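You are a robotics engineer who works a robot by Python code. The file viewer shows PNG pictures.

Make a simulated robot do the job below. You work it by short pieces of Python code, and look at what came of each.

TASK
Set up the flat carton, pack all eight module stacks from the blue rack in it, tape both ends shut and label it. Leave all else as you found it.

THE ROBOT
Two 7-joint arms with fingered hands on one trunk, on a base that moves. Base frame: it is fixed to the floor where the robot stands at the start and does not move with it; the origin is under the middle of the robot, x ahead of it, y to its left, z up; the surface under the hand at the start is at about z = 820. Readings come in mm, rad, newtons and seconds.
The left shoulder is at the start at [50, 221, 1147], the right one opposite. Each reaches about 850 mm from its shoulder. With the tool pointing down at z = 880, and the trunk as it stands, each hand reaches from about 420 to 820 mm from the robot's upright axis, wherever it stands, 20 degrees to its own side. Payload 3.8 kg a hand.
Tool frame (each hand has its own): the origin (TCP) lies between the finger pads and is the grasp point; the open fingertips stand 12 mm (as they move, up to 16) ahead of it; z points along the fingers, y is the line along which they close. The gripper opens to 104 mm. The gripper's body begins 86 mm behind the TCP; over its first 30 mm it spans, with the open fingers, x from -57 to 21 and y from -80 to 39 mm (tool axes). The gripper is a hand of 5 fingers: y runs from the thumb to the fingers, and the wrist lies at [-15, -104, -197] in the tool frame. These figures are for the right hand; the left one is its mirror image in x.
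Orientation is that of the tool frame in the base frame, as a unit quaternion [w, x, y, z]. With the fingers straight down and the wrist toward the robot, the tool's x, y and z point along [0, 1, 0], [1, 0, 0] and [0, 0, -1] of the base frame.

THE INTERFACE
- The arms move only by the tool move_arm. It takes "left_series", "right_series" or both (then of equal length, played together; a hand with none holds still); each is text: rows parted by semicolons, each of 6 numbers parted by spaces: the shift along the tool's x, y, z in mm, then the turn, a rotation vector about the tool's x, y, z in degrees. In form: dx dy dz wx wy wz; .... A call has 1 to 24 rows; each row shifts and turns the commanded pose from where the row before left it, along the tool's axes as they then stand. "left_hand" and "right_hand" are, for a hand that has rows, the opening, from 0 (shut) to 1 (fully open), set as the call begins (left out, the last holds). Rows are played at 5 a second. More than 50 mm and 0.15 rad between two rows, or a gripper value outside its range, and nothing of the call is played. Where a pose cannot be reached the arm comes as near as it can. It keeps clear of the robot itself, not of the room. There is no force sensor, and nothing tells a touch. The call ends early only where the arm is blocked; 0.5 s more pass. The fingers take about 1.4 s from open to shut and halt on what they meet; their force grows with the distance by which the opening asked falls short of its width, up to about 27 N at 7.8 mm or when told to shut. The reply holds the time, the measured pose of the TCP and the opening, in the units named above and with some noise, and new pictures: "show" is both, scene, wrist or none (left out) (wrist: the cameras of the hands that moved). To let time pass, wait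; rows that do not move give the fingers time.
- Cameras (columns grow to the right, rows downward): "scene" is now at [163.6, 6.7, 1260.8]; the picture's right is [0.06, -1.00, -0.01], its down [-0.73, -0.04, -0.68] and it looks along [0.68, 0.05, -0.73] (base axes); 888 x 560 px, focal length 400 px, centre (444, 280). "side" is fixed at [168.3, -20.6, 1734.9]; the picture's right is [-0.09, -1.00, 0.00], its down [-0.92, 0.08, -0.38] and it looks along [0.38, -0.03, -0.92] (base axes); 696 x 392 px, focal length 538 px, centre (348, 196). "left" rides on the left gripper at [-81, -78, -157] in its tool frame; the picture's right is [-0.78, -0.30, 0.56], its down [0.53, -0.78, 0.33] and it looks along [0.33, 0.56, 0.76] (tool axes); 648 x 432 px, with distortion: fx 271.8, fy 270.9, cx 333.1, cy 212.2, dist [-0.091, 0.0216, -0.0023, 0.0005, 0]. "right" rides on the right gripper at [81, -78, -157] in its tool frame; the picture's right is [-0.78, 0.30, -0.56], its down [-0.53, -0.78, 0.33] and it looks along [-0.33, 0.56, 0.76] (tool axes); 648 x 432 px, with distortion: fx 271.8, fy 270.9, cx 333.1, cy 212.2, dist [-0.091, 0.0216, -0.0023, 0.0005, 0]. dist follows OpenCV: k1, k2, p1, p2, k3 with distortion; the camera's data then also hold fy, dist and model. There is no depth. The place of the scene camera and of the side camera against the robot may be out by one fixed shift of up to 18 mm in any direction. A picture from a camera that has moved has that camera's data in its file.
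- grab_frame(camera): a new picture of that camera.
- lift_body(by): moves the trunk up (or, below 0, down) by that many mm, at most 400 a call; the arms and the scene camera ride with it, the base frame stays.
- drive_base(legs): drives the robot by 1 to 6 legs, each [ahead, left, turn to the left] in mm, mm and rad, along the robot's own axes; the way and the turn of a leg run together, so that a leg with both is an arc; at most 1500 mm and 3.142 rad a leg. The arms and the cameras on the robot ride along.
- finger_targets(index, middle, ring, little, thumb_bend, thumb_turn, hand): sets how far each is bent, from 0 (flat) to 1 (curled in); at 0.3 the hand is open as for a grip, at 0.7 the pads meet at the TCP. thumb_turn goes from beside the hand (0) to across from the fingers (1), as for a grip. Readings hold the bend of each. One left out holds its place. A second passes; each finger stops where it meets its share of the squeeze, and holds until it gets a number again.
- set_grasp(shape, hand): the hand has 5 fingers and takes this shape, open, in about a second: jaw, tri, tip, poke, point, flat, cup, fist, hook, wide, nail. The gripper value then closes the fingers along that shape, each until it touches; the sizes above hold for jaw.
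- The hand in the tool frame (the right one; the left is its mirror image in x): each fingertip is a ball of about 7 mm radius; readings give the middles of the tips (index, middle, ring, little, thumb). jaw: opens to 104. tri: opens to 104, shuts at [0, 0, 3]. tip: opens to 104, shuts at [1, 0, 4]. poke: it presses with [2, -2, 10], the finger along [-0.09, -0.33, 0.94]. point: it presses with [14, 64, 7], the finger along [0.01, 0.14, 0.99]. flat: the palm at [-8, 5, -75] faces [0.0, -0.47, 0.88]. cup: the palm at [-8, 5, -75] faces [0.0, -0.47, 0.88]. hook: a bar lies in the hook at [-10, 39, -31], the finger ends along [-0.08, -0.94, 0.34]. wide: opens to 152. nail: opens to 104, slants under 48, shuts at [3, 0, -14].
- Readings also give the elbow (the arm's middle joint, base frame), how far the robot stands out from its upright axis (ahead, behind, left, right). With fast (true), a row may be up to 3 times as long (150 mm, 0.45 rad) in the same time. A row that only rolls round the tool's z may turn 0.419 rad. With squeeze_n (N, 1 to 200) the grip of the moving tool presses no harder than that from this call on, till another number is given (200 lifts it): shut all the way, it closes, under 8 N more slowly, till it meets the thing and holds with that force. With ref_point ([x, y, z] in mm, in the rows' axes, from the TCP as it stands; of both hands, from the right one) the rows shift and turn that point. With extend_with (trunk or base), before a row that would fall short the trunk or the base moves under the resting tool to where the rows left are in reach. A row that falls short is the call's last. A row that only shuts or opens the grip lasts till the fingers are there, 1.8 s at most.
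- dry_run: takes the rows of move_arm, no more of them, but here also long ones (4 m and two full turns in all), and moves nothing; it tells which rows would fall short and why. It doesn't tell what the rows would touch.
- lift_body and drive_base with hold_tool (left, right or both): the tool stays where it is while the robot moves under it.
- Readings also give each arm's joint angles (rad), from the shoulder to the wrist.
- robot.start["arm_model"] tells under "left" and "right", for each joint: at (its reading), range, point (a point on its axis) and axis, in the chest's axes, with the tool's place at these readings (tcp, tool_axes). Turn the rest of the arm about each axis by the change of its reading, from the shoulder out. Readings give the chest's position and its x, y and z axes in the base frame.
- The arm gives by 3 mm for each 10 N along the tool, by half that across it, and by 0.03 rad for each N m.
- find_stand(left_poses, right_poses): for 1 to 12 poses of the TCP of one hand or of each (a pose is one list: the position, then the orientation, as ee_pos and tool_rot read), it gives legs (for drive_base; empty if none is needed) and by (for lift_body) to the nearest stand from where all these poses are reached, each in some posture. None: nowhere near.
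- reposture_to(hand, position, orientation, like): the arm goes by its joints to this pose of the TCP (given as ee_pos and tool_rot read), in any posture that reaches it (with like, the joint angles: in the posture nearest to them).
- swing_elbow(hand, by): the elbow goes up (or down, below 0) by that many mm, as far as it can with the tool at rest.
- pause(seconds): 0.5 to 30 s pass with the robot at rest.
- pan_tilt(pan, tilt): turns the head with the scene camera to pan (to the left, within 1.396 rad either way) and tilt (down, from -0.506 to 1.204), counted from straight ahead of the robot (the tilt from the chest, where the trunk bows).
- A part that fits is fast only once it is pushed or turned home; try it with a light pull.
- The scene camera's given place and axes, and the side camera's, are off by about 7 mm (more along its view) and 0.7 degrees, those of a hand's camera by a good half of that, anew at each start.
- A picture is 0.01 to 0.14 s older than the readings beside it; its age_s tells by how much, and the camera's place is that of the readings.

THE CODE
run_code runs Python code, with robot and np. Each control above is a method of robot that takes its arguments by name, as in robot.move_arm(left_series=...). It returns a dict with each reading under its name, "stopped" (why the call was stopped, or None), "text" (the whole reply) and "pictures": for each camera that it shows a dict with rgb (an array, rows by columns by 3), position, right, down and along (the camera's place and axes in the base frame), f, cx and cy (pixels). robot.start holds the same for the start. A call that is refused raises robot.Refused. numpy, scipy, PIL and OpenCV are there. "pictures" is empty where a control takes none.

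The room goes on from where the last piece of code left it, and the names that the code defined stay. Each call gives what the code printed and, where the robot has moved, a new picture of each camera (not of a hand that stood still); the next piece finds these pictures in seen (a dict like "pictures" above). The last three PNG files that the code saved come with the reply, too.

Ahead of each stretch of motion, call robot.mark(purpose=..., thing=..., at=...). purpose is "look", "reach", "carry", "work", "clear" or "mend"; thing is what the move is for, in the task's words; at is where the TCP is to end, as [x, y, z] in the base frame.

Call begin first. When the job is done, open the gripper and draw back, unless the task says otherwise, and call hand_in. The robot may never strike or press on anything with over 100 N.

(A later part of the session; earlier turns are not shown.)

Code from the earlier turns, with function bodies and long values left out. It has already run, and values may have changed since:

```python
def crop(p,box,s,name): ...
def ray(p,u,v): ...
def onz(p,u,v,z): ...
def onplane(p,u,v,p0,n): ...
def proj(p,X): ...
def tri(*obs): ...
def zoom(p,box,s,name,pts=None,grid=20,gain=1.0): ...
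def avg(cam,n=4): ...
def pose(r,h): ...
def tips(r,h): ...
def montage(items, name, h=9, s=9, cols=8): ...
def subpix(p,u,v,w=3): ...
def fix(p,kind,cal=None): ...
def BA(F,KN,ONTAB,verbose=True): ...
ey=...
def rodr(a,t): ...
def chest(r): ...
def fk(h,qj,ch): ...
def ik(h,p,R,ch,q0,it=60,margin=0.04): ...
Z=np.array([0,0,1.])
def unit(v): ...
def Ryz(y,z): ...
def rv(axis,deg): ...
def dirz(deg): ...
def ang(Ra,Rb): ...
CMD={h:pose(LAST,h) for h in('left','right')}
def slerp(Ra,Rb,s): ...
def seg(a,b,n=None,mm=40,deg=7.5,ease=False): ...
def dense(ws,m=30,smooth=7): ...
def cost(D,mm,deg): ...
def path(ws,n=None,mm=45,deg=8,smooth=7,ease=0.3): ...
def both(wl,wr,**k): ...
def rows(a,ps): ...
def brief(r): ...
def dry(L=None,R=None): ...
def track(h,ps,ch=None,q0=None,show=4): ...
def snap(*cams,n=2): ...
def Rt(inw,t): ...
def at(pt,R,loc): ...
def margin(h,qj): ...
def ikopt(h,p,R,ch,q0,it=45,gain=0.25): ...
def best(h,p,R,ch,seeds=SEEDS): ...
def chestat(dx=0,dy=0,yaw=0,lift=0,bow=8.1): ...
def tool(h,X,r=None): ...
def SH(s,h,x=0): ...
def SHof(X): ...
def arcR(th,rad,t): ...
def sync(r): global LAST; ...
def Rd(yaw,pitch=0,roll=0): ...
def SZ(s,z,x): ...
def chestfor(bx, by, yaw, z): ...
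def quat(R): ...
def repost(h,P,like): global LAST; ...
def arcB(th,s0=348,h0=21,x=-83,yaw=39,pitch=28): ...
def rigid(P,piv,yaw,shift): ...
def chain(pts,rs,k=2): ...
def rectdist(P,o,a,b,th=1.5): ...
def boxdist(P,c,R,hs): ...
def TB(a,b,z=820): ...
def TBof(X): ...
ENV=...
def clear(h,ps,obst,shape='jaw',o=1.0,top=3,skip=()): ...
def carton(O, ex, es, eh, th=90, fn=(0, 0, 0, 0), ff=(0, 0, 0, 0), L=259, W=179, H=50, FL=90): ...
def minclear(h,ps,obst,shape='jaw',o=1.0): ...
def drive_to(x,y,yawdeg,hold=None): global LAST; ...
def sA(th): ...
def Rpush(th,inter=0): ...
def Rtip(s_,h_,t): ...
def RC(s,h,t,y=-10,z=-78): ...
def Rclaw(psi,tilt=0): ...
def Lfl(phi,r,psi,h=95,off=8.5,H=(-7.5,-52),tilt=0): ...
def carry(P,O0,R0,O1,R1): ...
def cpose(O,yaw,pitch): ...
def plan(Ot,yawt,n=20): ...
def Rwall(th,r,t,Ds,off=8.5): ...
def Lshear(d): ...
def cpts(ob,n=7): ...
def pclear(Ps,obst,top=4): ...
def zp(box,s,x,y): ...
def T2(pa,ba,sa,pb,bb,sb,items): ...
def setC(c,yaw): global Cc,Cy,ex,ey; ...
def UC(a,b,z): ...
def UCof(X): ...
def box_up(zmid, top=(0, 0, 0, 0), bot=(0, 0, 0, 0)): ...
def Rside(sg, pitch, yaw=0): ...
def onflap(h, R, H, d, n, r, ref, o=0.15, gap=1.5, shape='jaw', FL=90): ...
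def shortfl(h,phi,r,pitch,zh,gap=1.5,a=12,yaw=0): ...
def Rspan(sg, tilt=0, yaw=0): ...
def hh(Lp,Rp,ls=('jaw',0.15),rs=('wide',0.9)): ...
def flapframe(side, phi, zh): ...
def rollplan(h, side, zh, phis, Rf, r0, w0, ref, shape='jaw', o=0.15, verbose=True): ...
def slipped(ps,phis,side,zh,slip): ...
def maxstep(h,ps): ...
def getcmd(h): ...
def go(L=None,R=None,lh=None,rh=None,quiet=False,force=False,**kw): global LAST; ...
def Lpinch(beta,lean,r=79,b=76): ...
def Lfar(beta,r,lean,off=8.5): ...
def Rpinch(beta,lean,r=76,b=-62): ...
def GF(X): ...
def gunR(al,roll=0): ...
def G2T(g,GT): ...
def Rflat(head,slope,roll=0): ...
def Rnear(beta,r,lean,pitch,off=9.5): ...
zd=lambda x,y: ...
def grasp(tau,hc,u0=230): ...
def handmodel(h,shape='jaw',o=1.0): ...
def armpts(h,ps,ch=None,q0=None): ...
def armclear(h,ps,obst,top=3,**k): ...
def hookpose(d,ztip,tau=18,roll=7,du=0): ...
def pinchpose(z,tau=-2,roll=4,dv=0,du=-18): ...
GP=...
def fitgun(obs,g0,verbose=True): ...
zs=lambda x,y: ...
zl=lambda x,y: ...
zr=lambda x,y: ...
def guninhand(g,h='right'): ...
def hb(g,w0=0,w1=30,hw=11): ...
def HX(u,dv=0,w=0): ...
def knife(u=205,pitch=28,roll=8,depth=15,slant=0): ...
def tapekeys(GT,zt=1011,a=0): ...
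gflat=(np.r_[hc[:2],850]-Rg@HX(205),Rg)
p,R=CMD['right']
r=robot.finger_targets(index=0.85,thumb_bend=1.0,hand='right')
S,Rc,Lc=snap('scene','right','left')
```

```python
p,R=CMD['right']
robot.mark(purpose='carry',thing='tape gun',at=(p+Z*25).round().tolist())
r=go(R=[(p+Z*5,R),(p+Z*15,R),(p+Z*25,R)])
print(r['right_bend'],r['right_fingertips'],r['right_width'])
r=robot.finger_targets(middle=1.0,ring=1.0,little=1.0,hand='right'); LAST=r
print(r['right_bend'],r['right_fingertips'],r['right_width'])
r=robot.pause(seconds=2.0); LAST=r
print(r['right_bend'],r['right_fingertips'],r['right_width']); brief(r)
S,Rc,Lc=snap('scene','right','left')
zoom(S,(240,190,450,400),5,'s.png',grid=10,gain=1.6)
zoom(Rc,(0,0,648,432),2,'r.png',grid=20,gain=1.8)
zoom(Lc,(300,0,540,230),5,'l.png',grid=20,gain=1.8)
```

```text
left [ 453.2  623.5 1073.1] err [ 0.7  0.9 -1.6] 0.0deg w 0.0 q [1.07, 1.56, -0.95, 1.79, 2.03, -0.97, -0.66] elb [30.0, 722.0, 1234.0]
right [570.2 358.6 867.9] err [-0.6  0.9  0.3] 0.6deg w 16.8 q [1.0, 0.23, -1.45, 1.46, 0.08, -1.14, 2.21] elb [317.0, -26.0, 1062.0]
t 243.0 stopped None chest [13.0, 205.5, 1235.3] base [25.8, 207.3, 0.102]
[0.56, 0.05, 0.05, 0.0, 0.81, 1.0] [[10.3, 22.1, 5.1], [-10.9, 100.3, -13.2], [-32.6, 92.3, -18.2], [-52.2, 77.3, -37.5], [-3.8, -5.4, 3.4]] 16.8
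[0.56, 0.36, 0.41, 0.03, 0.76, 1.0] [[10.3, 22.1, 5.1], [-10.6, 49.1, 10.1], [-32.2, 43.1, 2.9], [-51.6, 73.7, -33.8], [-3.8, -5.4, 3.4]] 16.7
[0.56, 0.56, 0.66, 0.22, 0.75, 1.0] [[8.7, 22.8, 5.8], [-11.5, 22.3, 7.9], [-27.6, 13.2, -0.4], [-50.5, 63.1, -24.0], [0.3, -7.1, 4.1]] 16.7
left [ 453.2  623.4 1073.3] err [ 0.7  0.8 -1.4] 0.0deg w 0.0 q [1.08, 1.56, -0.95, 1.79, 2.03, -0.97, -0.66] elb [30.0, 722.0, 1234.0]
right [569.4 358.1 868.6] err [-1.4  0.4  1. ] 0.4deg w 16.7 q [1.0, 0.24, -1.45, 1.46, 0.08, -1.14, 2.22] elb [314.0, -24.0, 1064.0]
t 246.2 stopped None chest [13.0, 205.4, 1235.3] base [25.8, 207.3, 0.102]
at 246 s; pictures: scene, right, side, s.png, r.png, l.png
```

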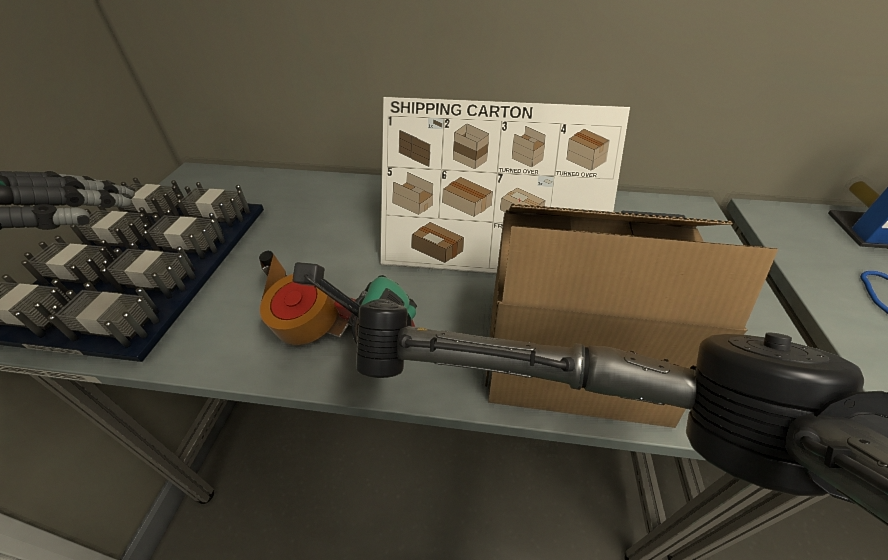

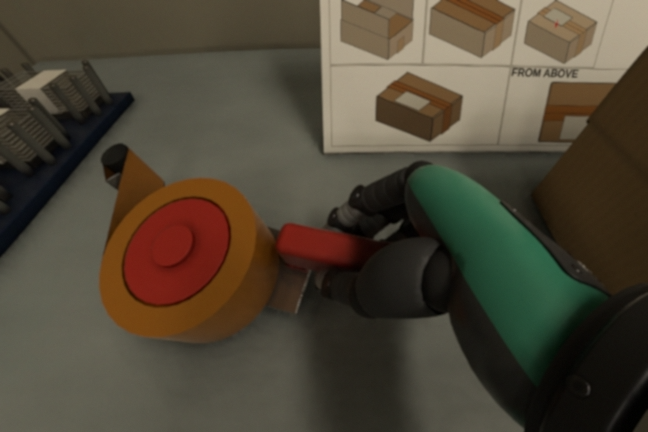

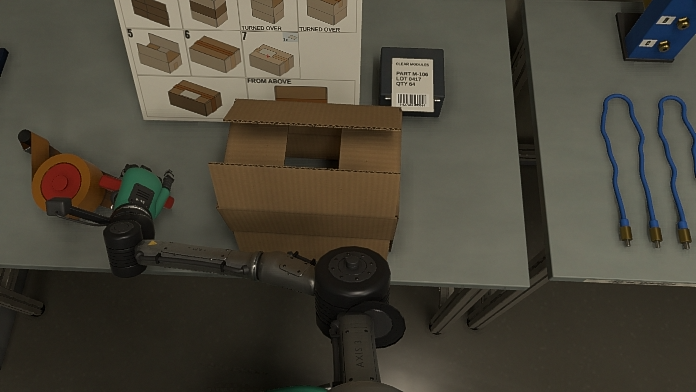

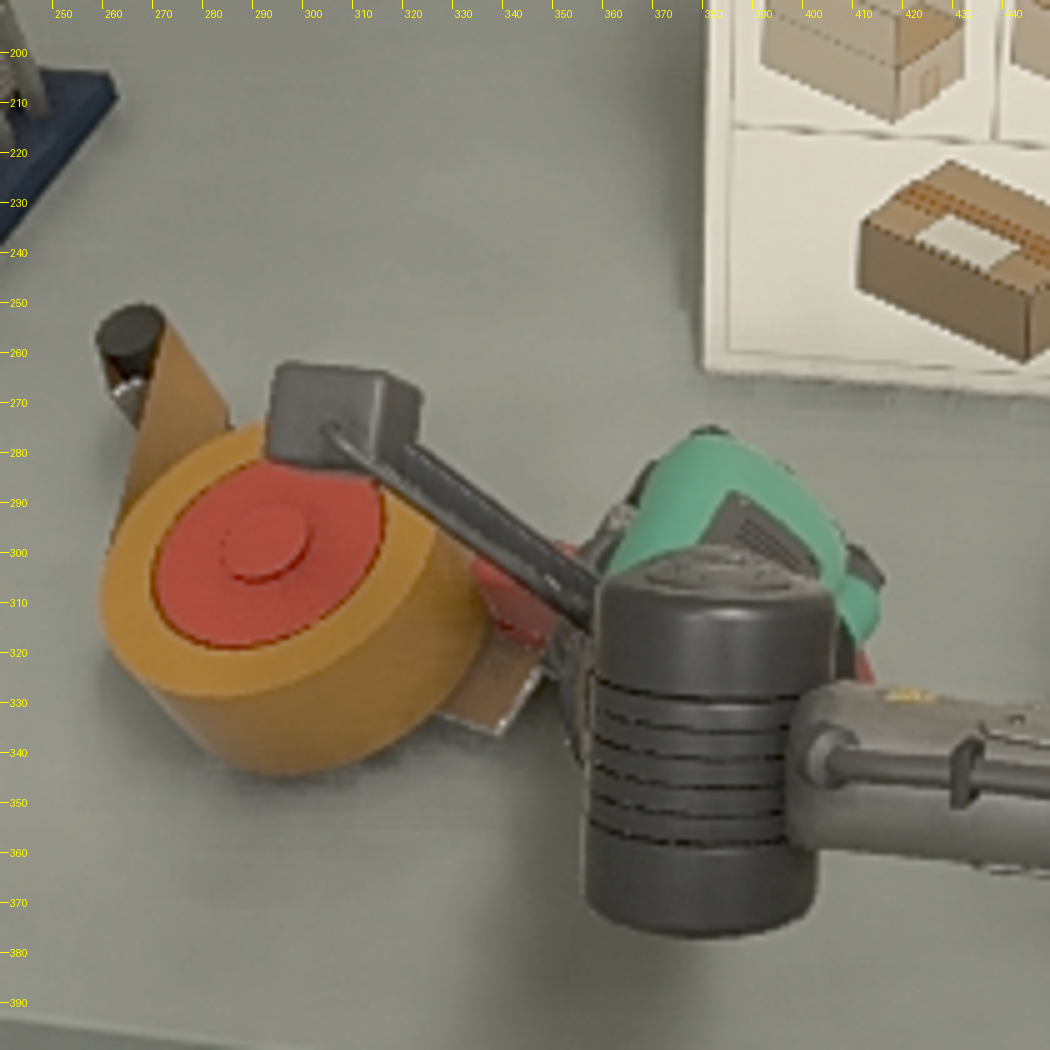

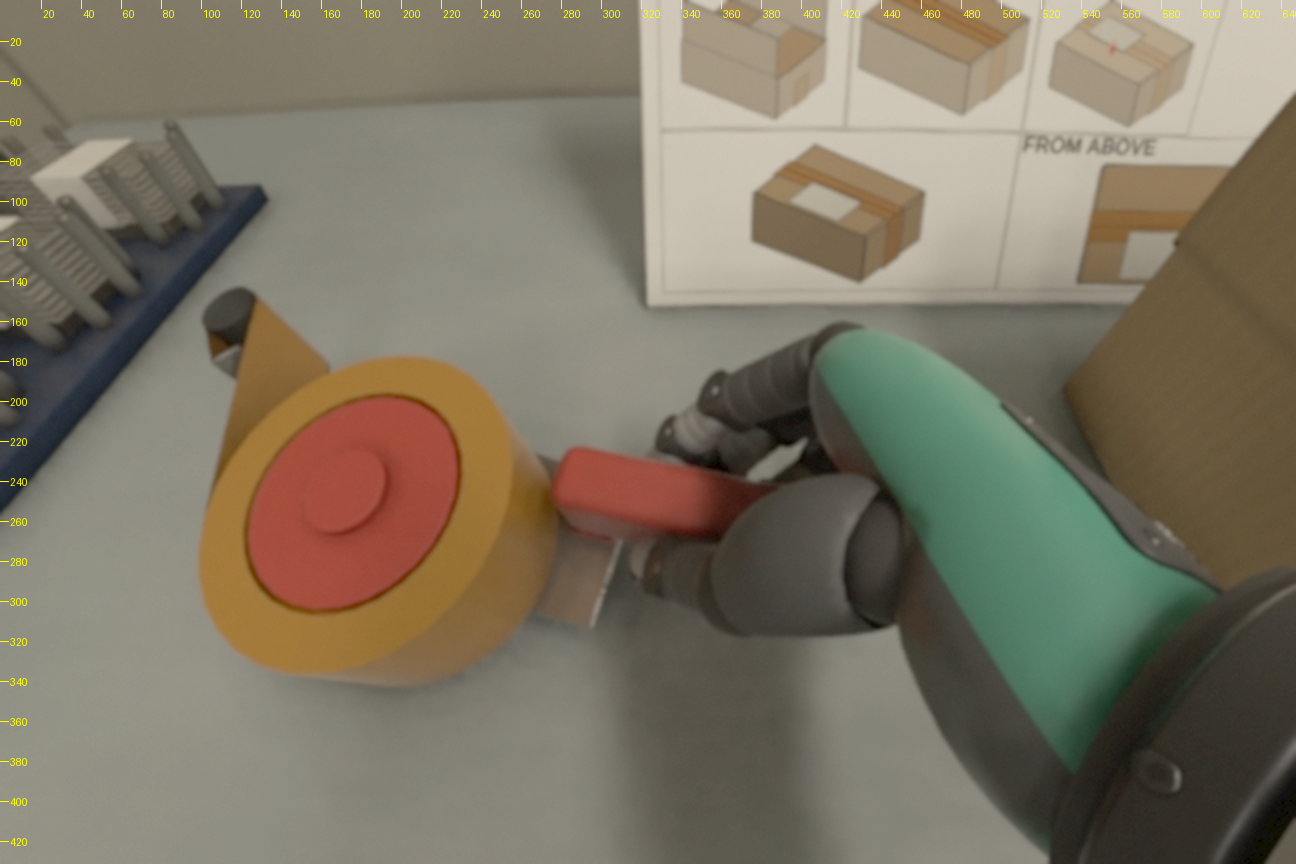

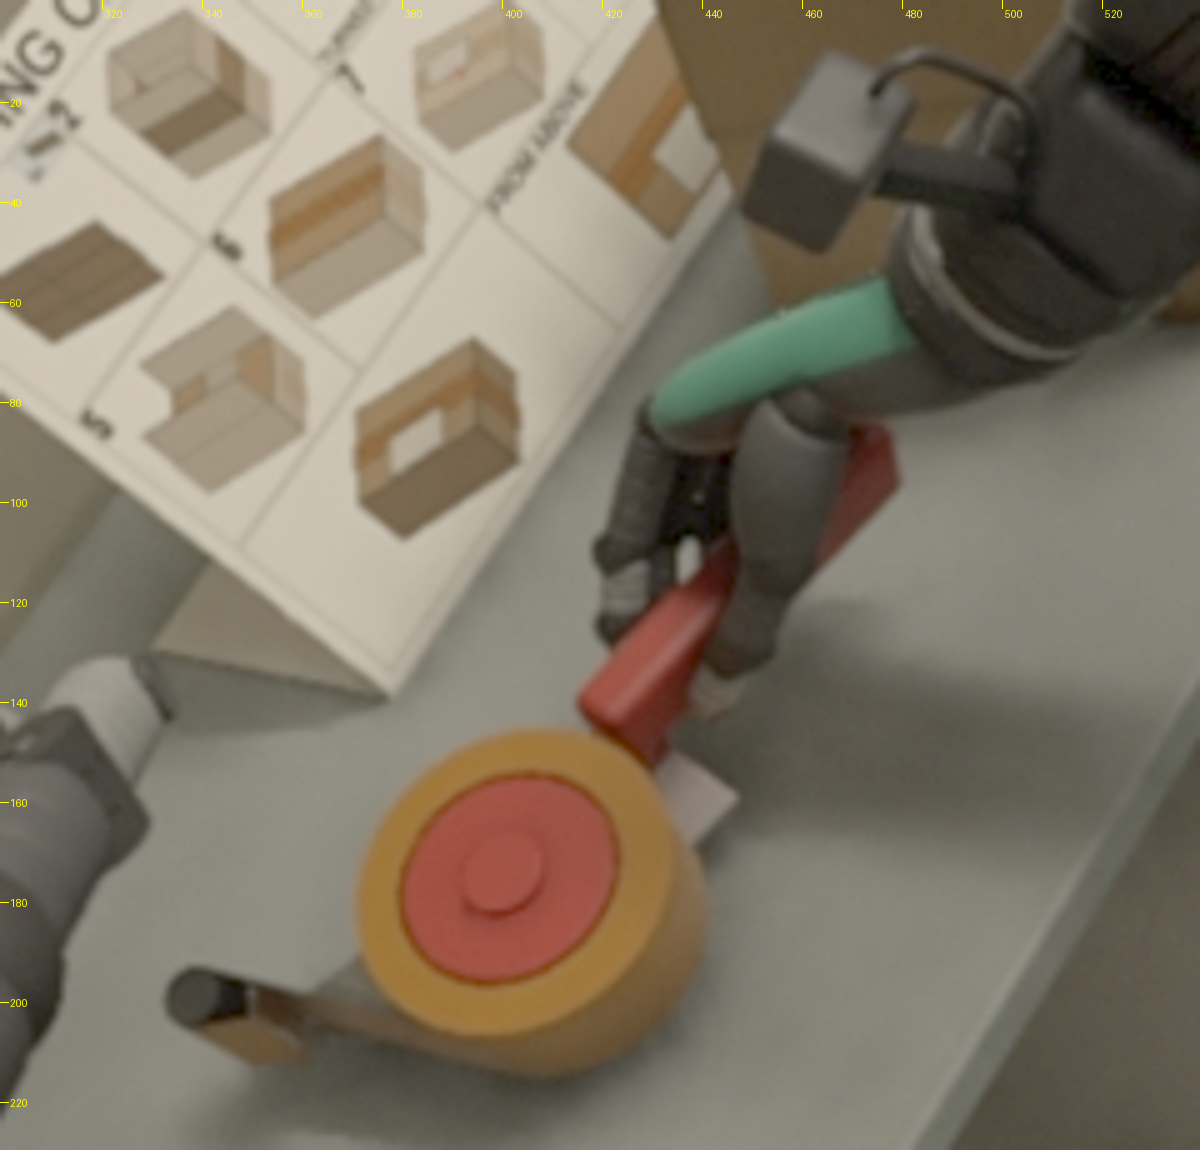

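```python
obs=[('roller',(Lc,*zp((300,0,540,230),5,196,994))),('roller',(S,*zp((240,190,450,400),5,130,330))),('roller',(Rc,*zp((0,0,648,432),2,229,309))),
     ('hub',(S,*zp((240,190,450,400),5,264,541))),('hub',(Lc,*zp((300,0,540,230),5,500,870))),('hub',(Rc,*zp((0,0,648,432),2,345,489))),
     ('plate',(Rc,*zp((0,0,648,432),2,593,626))),('plate',(Lc,*zp((300,0,540,230),5,738,798))),('plate',(S,*zp((240,190,450,400),5,498,735)))]
g=fitgun(obs,gflat); print(g[0],np.round(g[1],3).tolist())
gh=guninhand(g); print(gh[0],np.round(gh[1],3).tolist())
for u in(170,200,230,260,290):
    X=HX(u); print(u,g[0]+g[1]@X,gh[0]+gh[1]@X)
def ingun(X,gh):
    Y=gh[1].T@(np.array(X,float)-gh[0]); a=np.radians(7.5); d=Y-[230,0,0]
    return np.array([230+d[0]*np.cos(a)+d[1]*np.sin(a),-d[0]*np.sin(a)+d[1]*np.cos(a),Y[2]])
for X in LAST['right_fingertips']: print(ingun(X,gh))
```

```text
[('roller', [-0.4, -0.0]), ('roller', [0.6, 0.4]), ('roller', [-0.1, 0.1]), ('hub', [0.5, -0.4]), ('hub', [0.2, -0.0]), ('hub', [-1.0, -0.2]), ('plate', [0.6, 0.1]), ('plate', [-0.4, 2.3]), ('plate', [1.8, 0.7])]
[685.7 525.  870.4] [[-0.519, 0.839, -0.165], [-0.855, -0.509, 0.1], [0.0, 0.193, 0.981]]
[160.4  37.3 119.4] [[-0.792, -0.003, 0.61], [-0.121, 0.981, -0.152], [-0.598, -0.194, -0.778]]
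170 [590.7 383.2 868.9] [25.3  9.  18.9]
200 [578.5 355.8 869.7] [1.8 9.3 0.4]
230 [566.4 328.4 870.5] [-21.8   9.5 -18.2]
260 [554.2 300.9 871.2] [-45.4   9.8 -36.7]
290 [542.1 273.5 872. ] [-69.   10.  -55.2]
[191.3  13.4  -2. ]
[205.9  10.7 -15.9]
[223.6   1.  -17.9]
[256.6  50.7 -21.1]
[198.7 -16.8  -1.3]
at 246 s; pictures: none, as the robot has not moved
```

```python
S,Rc,Lc,D=snap('scene','right','left','side',n=6)
zoom(Rc,(85,130,185,230),10,'r.png',grid=10,gain=1.8)
zoom(Lc,(325,175,385,225),16,'l.png',grid=5,gain=1.8)
zoom(S,(250,240,300,290),18,'s.png',grid=5,gain=1.6)
```

```text
at 246 s; pictures: r.png, l.png, s.png
```

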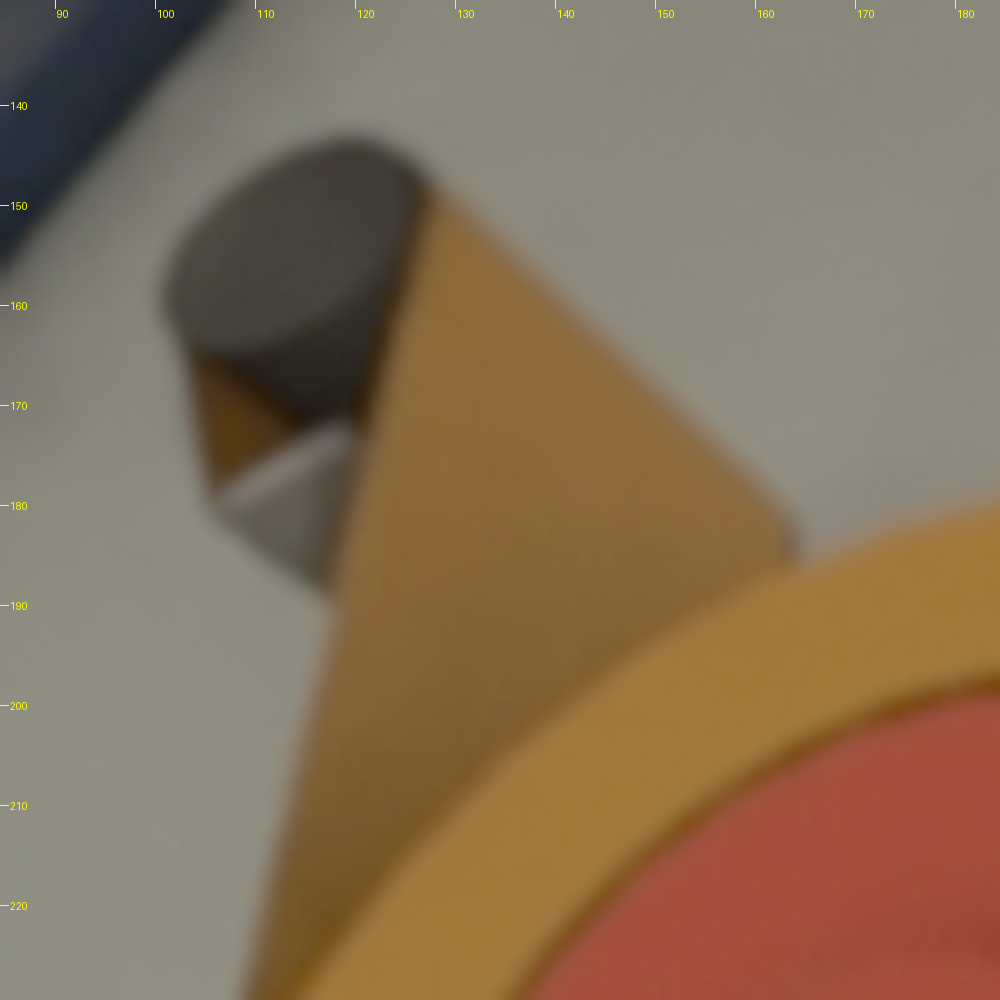

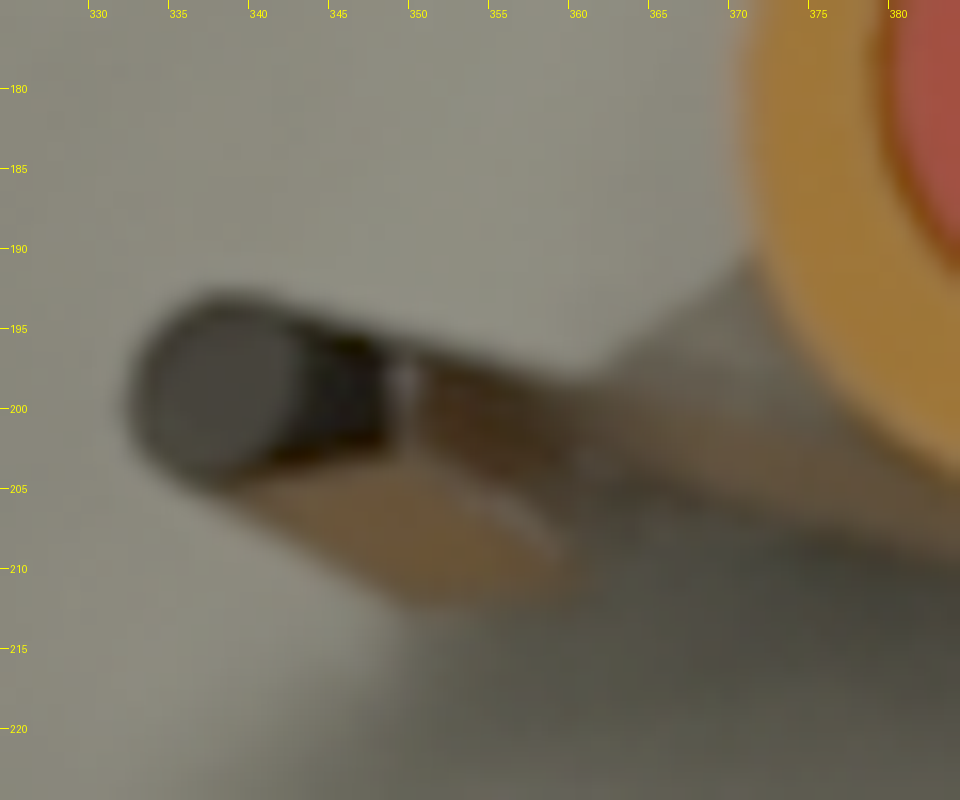

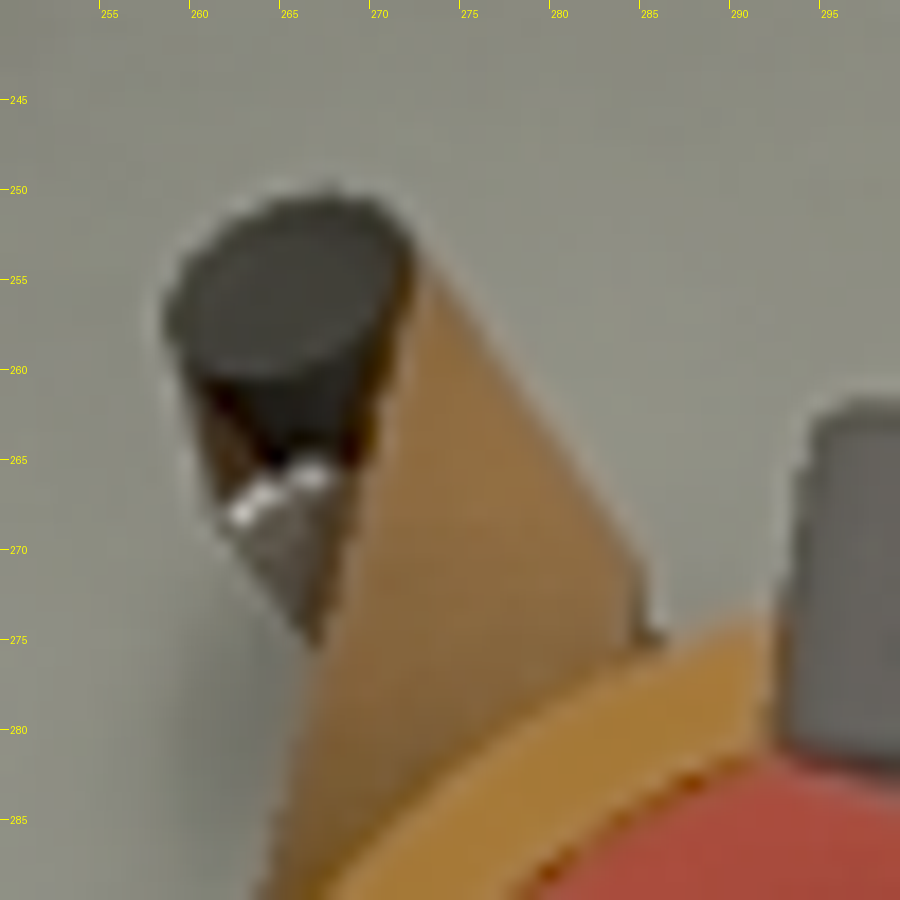

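```python
def gpl(pic,u,v,w):
    o=np.array(pic['position'],float); d=np.ravel(ray(pic,u,v)[1]) if isinstance(ray(pic,u,v),tuple) else np.ravel(ray(pic,u,v))
    o_=g[1].T@(o-g[0]); d_=g[1].T@d; t=(w-o_[2])/d_[2]; return o_+t*d_
bR=((85,130,185,230),10); bL=((325,175,385,225),16); bS=((250,240,300,290),18)
for nm,pts_ in dict(tip=[(Rc,bR,213,500),(Lc,bL,402,458),(S,bS,228,520)],root=[(Rc,bR,350,425),(Lc,bL,402,355),(S,bS,325,468)],tail0=[(Rc,bR,188,345),(Lc,bL,225,488),(S,bS,185,368)],span0=[(Rc,bR,437,185),(S,bS,418,245)]).items():
    X,e=tri(*[(p_,*zp(*b_,x,y)) for p_,b_,x,y in pts_]); print(nm,g[1].T@(X-g[0]),e,[gpl(p_,*zp(*b_,x,y),25).round(1) for p_,b_,x,y in pts_])
print([gpl(Rc,*zp(*bR,x,y),25.5).round(1) for x,y in((160,300),(350,133),(430,180),(230,350),(350,300))])
print([gpl(Rc,*zp((0,0,648,432),2,x,y),25).round(1) for x,y in((200,560),(250,420),(400,357),(490,400),(485,520),(400,635),(300,672))])
```

```text
tip [ 13.  -22.6  24.2] [0.5, 0.3, 0.2] [array([ 13.6, -22.3,  25. ]), array([ 13.3, -23.5,  25. ]), array([ 14.1, -23. ,  25. ])]
root [ 19.2 -13.1  25.1] [1.1, 0.3, 1.4] [array([ 20.1, -12.3,  25. ]), array([ 19.4, -12.7,  25. ]), array([ 18.1, -14.1,  25. ])]
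tail0 [ -6.5 -10.5  22.7] [0.3, 0.4, 0.2] [array([ -2.2, -11.3,  25. ]), array([ -6. , -11.7,  25. ]), array([ -4.1, -11.6,  25. ])]
span0 [ 1.  11.8 20.6] [0.1, 0.1] [array([ 7.9,  9.8, 25. ]), array([ 5.7, 10.1, 25. ])]
[array([-8.3, -8.8, 25.5]), array([-4.9, 11.4, 25.5]), array([ 7.5,  9.8, 25.5]), array([  3.1, -10.5,  25.5]), array([10.4, -2.7, 25.5])]
[array([ 73.6, -83.5,  25. ]), array([ 51.8, -36.8,  25. ]), array([91.7,  6.6, 25. ]), array([134.7,   3.1,  25. ]), array([156.2, -33.7,  25. ]), array([151.1, -72.7,  25. ]), array([129.2, -94. ,  25. ])]
at 246 s; pictures: none, as the robot has not moved
```

```python
zoom(D,(195,85,425,280),5,'d.png',grid=10,gain=1.4)
zoom(S,(470,190,800,440),4,'s.png',grid=10,gain=1.4)
```

```text
at 246 s; pictures: d.png, s.png
```

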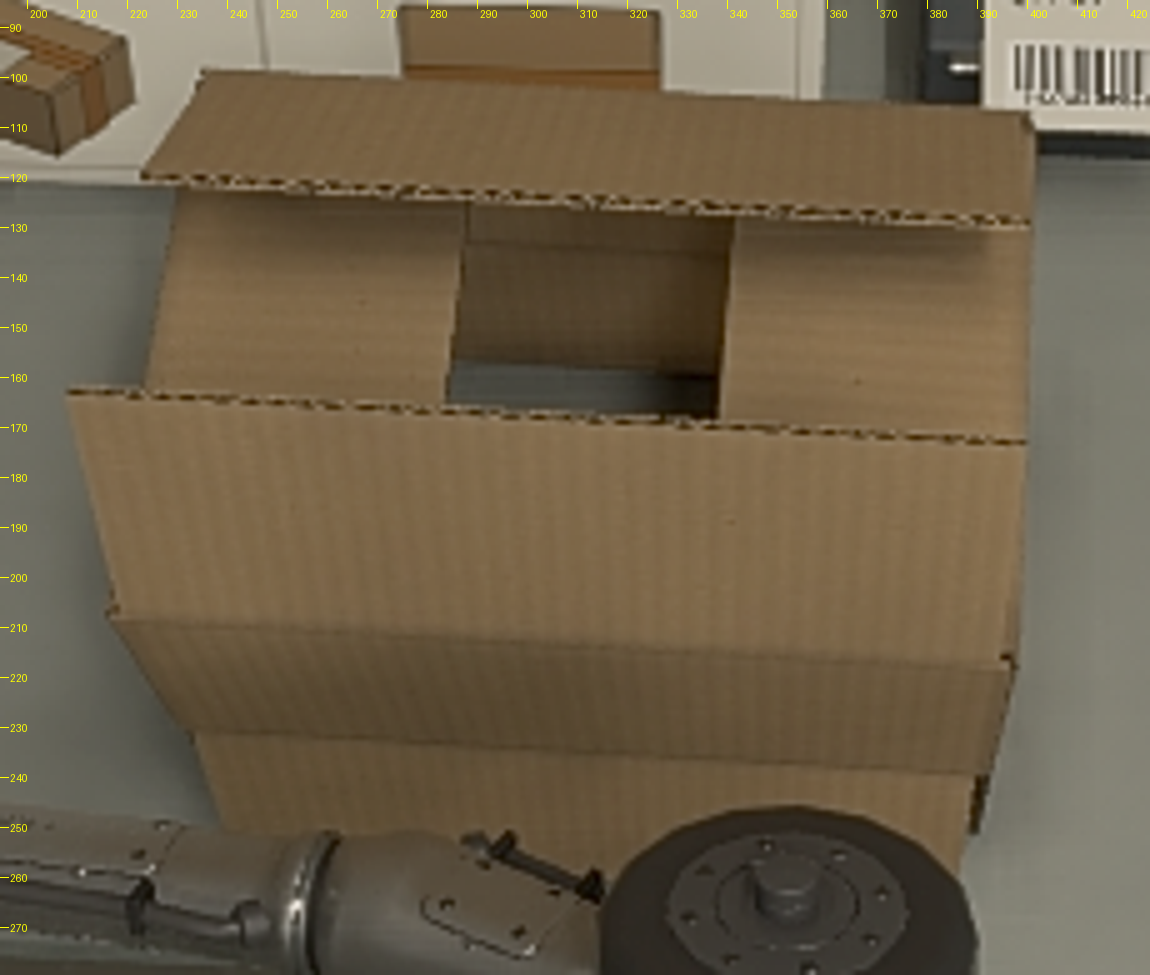

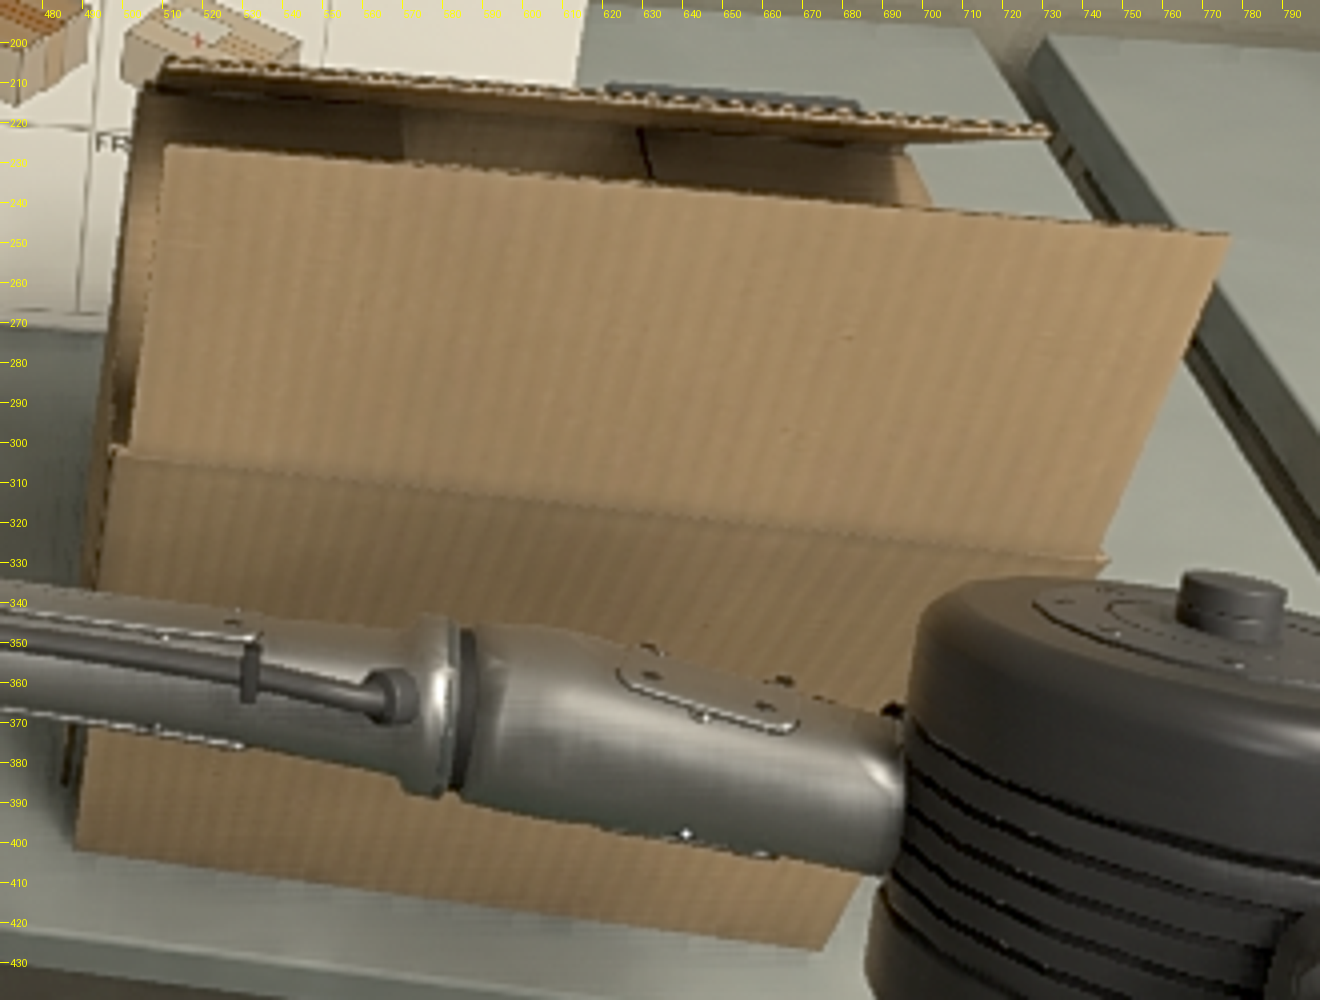

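```python
bD=((195,85,425,280),5); bS=((470,190,800,440),4)
for nm,d_,s_ in(('nearflapL',(67,393),(166,145)),('nearflapR',(1027,443),(1230,234)),('hingeL',(107,615),(109,452)),('hingeR',(1016,666),(1110,559)),('farflapL',(141,177),(164,62)),('farflapR',(1030,222),(1050,130))):
    X,e=tri((D,*zp(*bD,*d_)),(S,*zp(*bS,*s_))); print(nm,X,UCof(X),e)
print(UCof(onz(D,*zp(*bD,199,72),1010)),UCof(onz(D,*zp(*bD,1030,113),1010)))
print(UCof(onz(S,*zp(*bS,76,849),820)),UCof(onz(S,*zp(*bS,821,950),820)))
```

```text
nearflapL [ 495.8  149.8 1097.1] [ -65.6  119.  1097.1] [0.0, 0.0]
nearflapR [ 460.3 -100.7 1097.2] [ -61.5 -134.  1097.2] [0.2, 0.2]
hingeL [ 467.7  159.1 1010.6] [ -94.9  123.8 1010.6] [0.4, 0.4]
hingeR [ 430.2 -101.3 1010.8] [ -91.2 -139.3 1010.8] [0.1, 0.1]
farflapL [ 578.4  137.7 1067.1] [  17.9  119.9 1067.1] [0.2, 0.2]
farflapR [ 542.2 -113.8 1068. ] [  21.4 -134.1 1068. ] [0.0, 0.0]
[  89.4  125.7 1010. ] [  93.8 -136.4 1010. ]
[-111.5  118.2  820. ] [-108.3 -134.9  820. ]
at 246 s; pictures: none, as the robot has not moved
```

```python
c_=UC(-0.5,-7.5,0); setC(c_[:2],-8.15); print(Cc)
BX=box_up(960,top=(-52,-90,-19,-90))
def inv(P): return (-P[1].T@P[0],P[1].T)
def mul(A,B): return (A[0]+A[1]@B[0],A[1]@B[1])
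GM=[[0,0,w,11] for w in(-18,-6,6,18)]+[[14,-20,w,5] for w in(-22,0,22)]+[[108+43*np.cos(t),-44+43*np.sin(t),w,13] for t in np.radians(np.arange(0,360,20)) for w in(-15,0,15)]+[[u,v,-28,4] for u in range(20,190,20) for v in(4,-20,-44) if u>60 or v>-30]+[[*HX(u),17] for u in range(180,290,20)]
GM=np.array(GM,float)
def gunclear(ps,obst,gh,top=3):
    res={}
    for i,P_ in enumerate(ps):
        G=mul(P_,gh); A=G[0]+GM[:,:3]@G[1].T
        for nm,ob in obst.items():
            d=(boxdist(A,*ob[1:]) if ob[0]=='box' else rectdist(A,*ob[1:]))-GM[:,3]
            if nm not in res or d.min()<res[nm][0]: res[nm]=(round(float(d.min())),int(d.argmin()),i)
    print('gun clear:',sorted([(v,k) for k,v in res.items()])[:top])
ENV2={k:v for k,v in ENV.items() if k not in('gunh','roll','roller')}
GT=inv(gh)
def TP(a,b,z,al): return mul((UC(a,b,z),gunR(al)),GT)
P0=CMD['right']; Ps_=TP(0,-178,965,104); print(Ps_[0],ang(P0[1],Ps_[1]))
sl=lambda f: slerp(P0[1],Ps_[1],f)
ws=[P0,(P0[0]+[-5,0,90],sl(0.0)),(np.array([545,290,1150.]),sl(0.06)),(np.array([535,90,1240.]),sl(0.25)),(np.array([520,-130,1290.]),sl(0.55)),(np.array([505,-230,1270.]),sl(0.85)),(Ps_[0]+Z*55,Ps_[1]),Ps_]
Rps=path(ws,smooth=12); print(len(Rps))
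gunclear(Rps[3:],{**BX,**ENV2},gh,5); clear('right',Rps,{**BX},'jaw',0.3); armclear('right',Rps,BX); q_,w_,m_=track('right',Rps,show=3); print(w_,m_)
```

```text
[540.3  14.7   0. ]
[ 505.7 -222.5 1158.8] 117.80128648793973
28
gun clear: [((17, 0, 20), 'DAf'), ((21, 3, 19), 'BCf'), ((33, 3, 22), 'CD'), ((33, 3, 22), 'CDf'), ((58, 0, 24), 'CDn')]
right clear: [((80, 'palm', 5), 'BCf'), ((80, 'wrist', 0), 'AB'), ((80, 'wrist', 0), 'BC')]
right arm clear: [((48, 3, 6), 'BCf'), ((57, 3, 1), 'BC'), ((61, 3, 1), 'CDf')]
right 0 [569.3 357.7 895.5] [1.02, 0.26, -1.41, 1.53, 0.12, -1.19, 2.17] e 0 0 elb [ 319.  -30. 1069.] wr [ 416.  283. 1040.]
right 3 [562.2 345.9 991.1] [1.11, 0.31, -1.3, 1.74, 0.25, -1.37, 2.05] e 0 0 elb [ 333.  -46. 1096.] wr [ 409.  272. 1136.]
right 6 [ 550.7  308.6 1097.1] [1.24, 0.41, -1.16, 1.93, 0.44, -1.55, 1.9] e 0 0 elb [ 346.  -73. 1138.] wr [ 396.  235. 1242.]
right 9 [ 541.7  224.7 1179.4] [1.36, 0.64, -1.01, 2.1, 0.68, -1.6, 1.65] e 0 0 elb [ 334. -139. 1181.] wr [ 386.  153. 1323.]
right 12 [ 535.7  105.7 1232.4] [1.39, 1.02, -0.84, 2.2, 0.98, -1.46, 1.27] e 0 0 elb [ 270. -229. 1212.] wr [ 377.   37. 1374.]
right 15 [ 527.4  -21.7 1265.4] [1.34, 1.45, -0.69, 2.16, 1.33, -1.16, 0.65] e 0 0 elb [ 163. -290. 1240.] wr [ 365.  -88. 1404.]
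right 18 [ 518.4 -139.4 1287.1] [1.32, 1.77, -0.72, 2.0, 1.78, -0.94, -0.15] e 0 0 elb [  78. -302. 1266.] wr [ 352. -206. 1421.]
right 21 [ 509.3 -201.5 1275.7] [1.42, 1.89, -0.9, 1.91, 2.06, -0.89, -0.85] e 0 0 elb [  42. -300. 1265.] wr [ 339. -269. 1404.]
right 24 [ 505.4 -226.1 1240.8] [1.54, 1.95, -1.12, 1.91, 2.2, -0.86, -1.38] e 0 0 elb [  24. -298. 1253.] wr [ 334. -297. 1365.]
right 27 [ 505.7 -222.5 1158.8] [1.61, 2.01, -1.41, 1.99, 2.26, -0.7, -1.71] e 0 0 elb [   7. -295. 1240.] wr [ 333. -295. 1282.]
0.004079590805212978 0.3116232697937624
at 246 s; pictures: none, as the robot has not moved
```

```python
ws=[P0,(P0[0]+[-5,0,90],sl(0.0)),(np.array([545,290,1160.]),sl(0.06)),(np.array([535,90,1255.]),sl(0.25)),(np.array([520,-140,1305.]),sl(0.52)),(np.array([503,-250,1280.]),sl(0.85)),(Ps_[0]+Z*55-ey*8,Ps_[1]),Ps_]
Rps=path(ws,smooth=12); print(len(Rps))
gunclear(Rps[3:],{**BX,**ENV2},gh,4); armclear('right',Rps,BX); q_,w_,m_=track('right',Rps,show=0); print(q_,w_,m_)
K=[(0,-143,957,104),(0,-143,1007,100),(0,-131,1023,95),(0,-60,1023,80),(0,60,1023,72),(0,131,1023,60),(0,143,1007,52),(0,143,945,50),(0,147,945,68)]
tp=path([Ps_]+[TP(*k) for k in K],smooth=1); print(track('right',tp,q0=q_,show=3)[1:])
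MTl=np.array([10.5,106,-20.6])
for ro in(4,-4):
    Rl=Rflat(-45,4,ro); print(ro,[round(float((Rl@(np.array(t)-MTl))[2]),1) for t in LAST['left_fingertips']])
```

```text
29
gun clear: [((29, 3, 20), 'BCf'), ((35, 0, 20), 'DAf'), ((35, 0, 25), 'CD'), ((41, 3, 24), 'CDf')]
right arm clear: [((48, 3, 6), 'BCf'), ((57, 3, 1), 'BC'), ((61, 3, 1), 'CDf')]
[ 1.6  2.  -1.4  2.   2.3 -0.7 -1.7] 0.004078305701406586 0.33890425267770175
right 0 [ 509.6 -195.2 1152.5] [1.58, 2.0, -1.41, 2.07, 2.19, -0.63, -1.62] e 0 0 elb [  11. -296. 1243.] wr [ 337. -268. 1275.]
right 3 [ 517.7 -139.  1224.2] [1.49, 1.83, -1.04, 2.14, 1.81, -0.85, -1.16] e 0 0 elb [  58. -302. 1256.] wr [ 349. -190. 1362.]
right 6 [ 534.9  -18.9 1225.1] [1.46, 1.33, -0.9, 2.22, 1.26, -1.3, -0.73] e 0 0 elb [ 199. -277. 1236.] wr [ 371.  -34. 1377.]
right 9 [ 553.3  109.5 1220.6] [1.6, 0.8, -1.09, 2.07, 0.99, -1.59, -0.55] e 0 0 elb [ 317. -177. 1239.] wr [ 392.  113. 1376.]
right 12 [ 571.2  235.1 1203.9] [1.74, 0.3, -1.33, 1.67, 0.9, -1.71, -0.55] e 0 0 elb [ 365.  -39. 1271.] wr [ 415.  274. 1359.]
right 15 [ 576.5  272.  1110.9] [1.68, 0.14, -1.54, 1.53, 0.82, -1.65, -0.51] e 0 0 elb [ 368.    9. 1247.] wr [ 423.  333. 1262.]
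right 18 [ 569.6  223.7 1138.1] [1.66, 0.45, -1.43, 1.85, 0.83, -1.53, -0.36] e 0 0 elb [ 360.  -82. 1246.] wr [ 410.  240. 1294.]
(np.float64(0.003627329670899585), np.float64(0.2878263053531134))
4 [-1.1, 0.0, 2.1, -0.2, 0.3]
-4 [2.1, 0.0, -1.1, -6.2, 7.5]
at 246 s; pictures: none, as the robot has not moved
```

```python
Rl=Rflat(-45,4,4)
def LT(a,b,z,R=None): 
    R=Rl if R is None else R; return (UC(a,b,z)-R@MTl,R)
def edge(phi): f=np.radians(phi); return -92.5+92.8*np.sin(f),1009+92.8*np.cos(f)+1.5*np.sin(f)
Lh=LT(-13,60,1118); L0_=CMD['left']; print(Lh[0],L0_[0])
Lw=path([L0_,((L0_[0]+Lh[0])/2+Z*40,slerp(L0_[1],Lh[1],.5)),Lh],n=15,smooth=20)
Lps=[L0_]*(len(Rps)-len(Lw))+Lw
print(track('left',Lw,show=5)[1:])
Ldown=[LT(edge(f)[0]+50,60,edge(f)[1]-1) for f in(19,25,32,40,48,56,64,72,80,85)]+[LT(50,60,1017)]
print(track('left',Lw+Ldown,show=0))
clear('left',Lw,{**BX,**ENV2},'flat'); armclear('left',Lw+Ldown,{**BX,**ENV2}); hh(Lps,Rps,('flat',1),('jaw',0.3))
# gun against the left hand
SL,NL=handmodel('left','flat',1); dm=1e9
for a_,b_ in zip(Lps,Rps):
    G=mul(b_,gh); A=G[0]+GM[:,:3]@G[1].T; B=a_[0]+SL[:,:3]@a_[1].T
    dm=min(dm,(np.linalg.norm(A[:,None]-B[None],axis=2)-GM[:,3][:,None]-SL[:,3][None]).min())
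print('gun-left',dm); dry(L=Lps,R=Rps)
```

```text
[ 478.4  143.2 1055.3] [ 452.5  622.6 1074.7]
left 0 [ 453.8  598.3 1077.8] [1.08, 1.56, -0.95, 1.85, 2.0, -0.94, -0.61] e 0 0 elb [  31.  723. 1233.] wr [ 358.  692. 1257.]
left 5 [ 462.5  436.9 1098.1] [1.13, 1.35, -0.94, 2.12, 1.67, -0.86, -0.17] e 0 0 elb [  84.  717. 1206.] wr [ 362.  549. 1264.]
left 10 [ 472.2  256.9 1078.9] [1.16, 0.88, -1.09, 2.17, 1.11, -0.85, 0.26] e 0 0 elb [ 195.  657. 1152.] wr [ 371.  389. 1228.]
left 14 [ 478.4  143.2 1055.3] [1.13, 0.55, -1.2, 2.03, 0.8, -0.84, 0.39] e 0 0 elb [ 251.  582. 1117.] wr [ 378.  288. 1194.]
(np.float64(0.0016137842314780837), np.float64(0.3261482028662295))
(array([ 1. ,  0.4, -1.3,  1.7,  0.8, -0.6,  0.2]), np.float64(0.0016137842314780837), np.float64(0.3261482028662295))
left clear: [((24, 'idx', 14), 'BCf'), ((51, 'ring', 14), 'DAf'), ((99, 'idx', 14), 'ABf')]
left arm clear: [((86, 9, 24), 'BCf'), ((98, 9, 25), 'BC'), ((99, 9, 25), 'AB')]
hand-hand (163, 'thumb', 'cam', 1)
gun-left 94.65799800190531
every row is in reach
left fingertips at the last pose, as now bent (base frame): [[513.0, 71.0, 1117.0], [537.0, 76.0, 1117.0], [549.0, 96.0, 1119.0], [551.0, 130.0, 1118.0], [462.0, 90.0, 1119.0]]
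right fingertips at the last pose, as now bent (base frame): [[510.0, -197.0, 1153.0], [522.0, -204.0, 1168.0], [525.0, -215.0, 1185.0], [533.0, -170.0, 1222.0], [505.0, -228.0, 1158.0]]
at 246 s; pictures: scene, side
```

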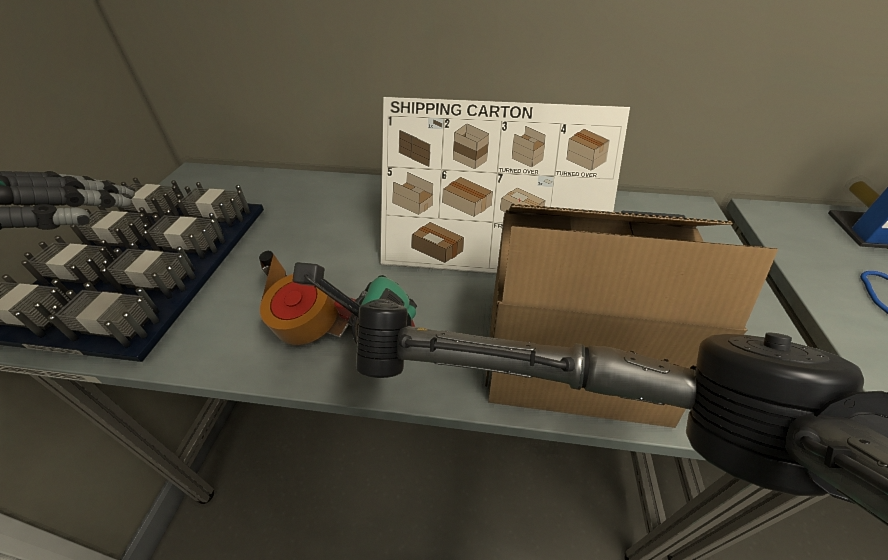

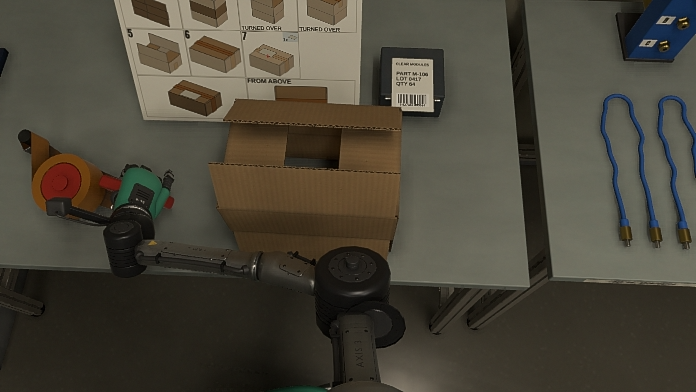

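```python
robot.mark(purpose='carry',thing='tape gun',at=Ps_[0].round().tolist())
r=go(R=Rps[:4])
print(r['right_bend'],r['right_fingertips'],r['right_width'])
Rc,S=snap('right','scene')
G=mul(pose(LAST,'right'),gh)
zoom(Rc,(0,0,648,432),2,'r.png',grid=20,gain=1.8,pts=[np.ravel(proj(Rc,G[0]+G[1]@np.array(GP[k]))) for k in('roller','hub','plate')])
```

```text
left [ 454.3  623.5 1073. ] err [ 1.8  0.9 -1.7] 0.0deg w 0.0 q [1.08, 1.56, -0.95, 1.79, 2.03, -0.97, -0.66] elb [30.0, 722.0, 1234.0]
right [563.  345.6 992.1] err [ 0.6 -0.9  1. ] 0.4deg w 16.7 q [1.14, 0.32, -1.33, 1.73, 0.27, -1.37, 2.07] elb [338.0, -46.0, 1104.0]
t 247.6 stopped None chest [13.2, 205.5, 1234.9] base [25.8, 207.3, 0.102]
[0.56, 0.56, 0.66, 0.23, 0.74, 1.0] [[8.7, 22.8, 5.8], [-11.5, 22.3, 7.9], [-27.6, 13.2, -0.4], [-50.4, 62.3, -23.1], [0.3, -7.1, 4.1]] 16.7
at 248 s; pictures: scene, right, side, r.png
```

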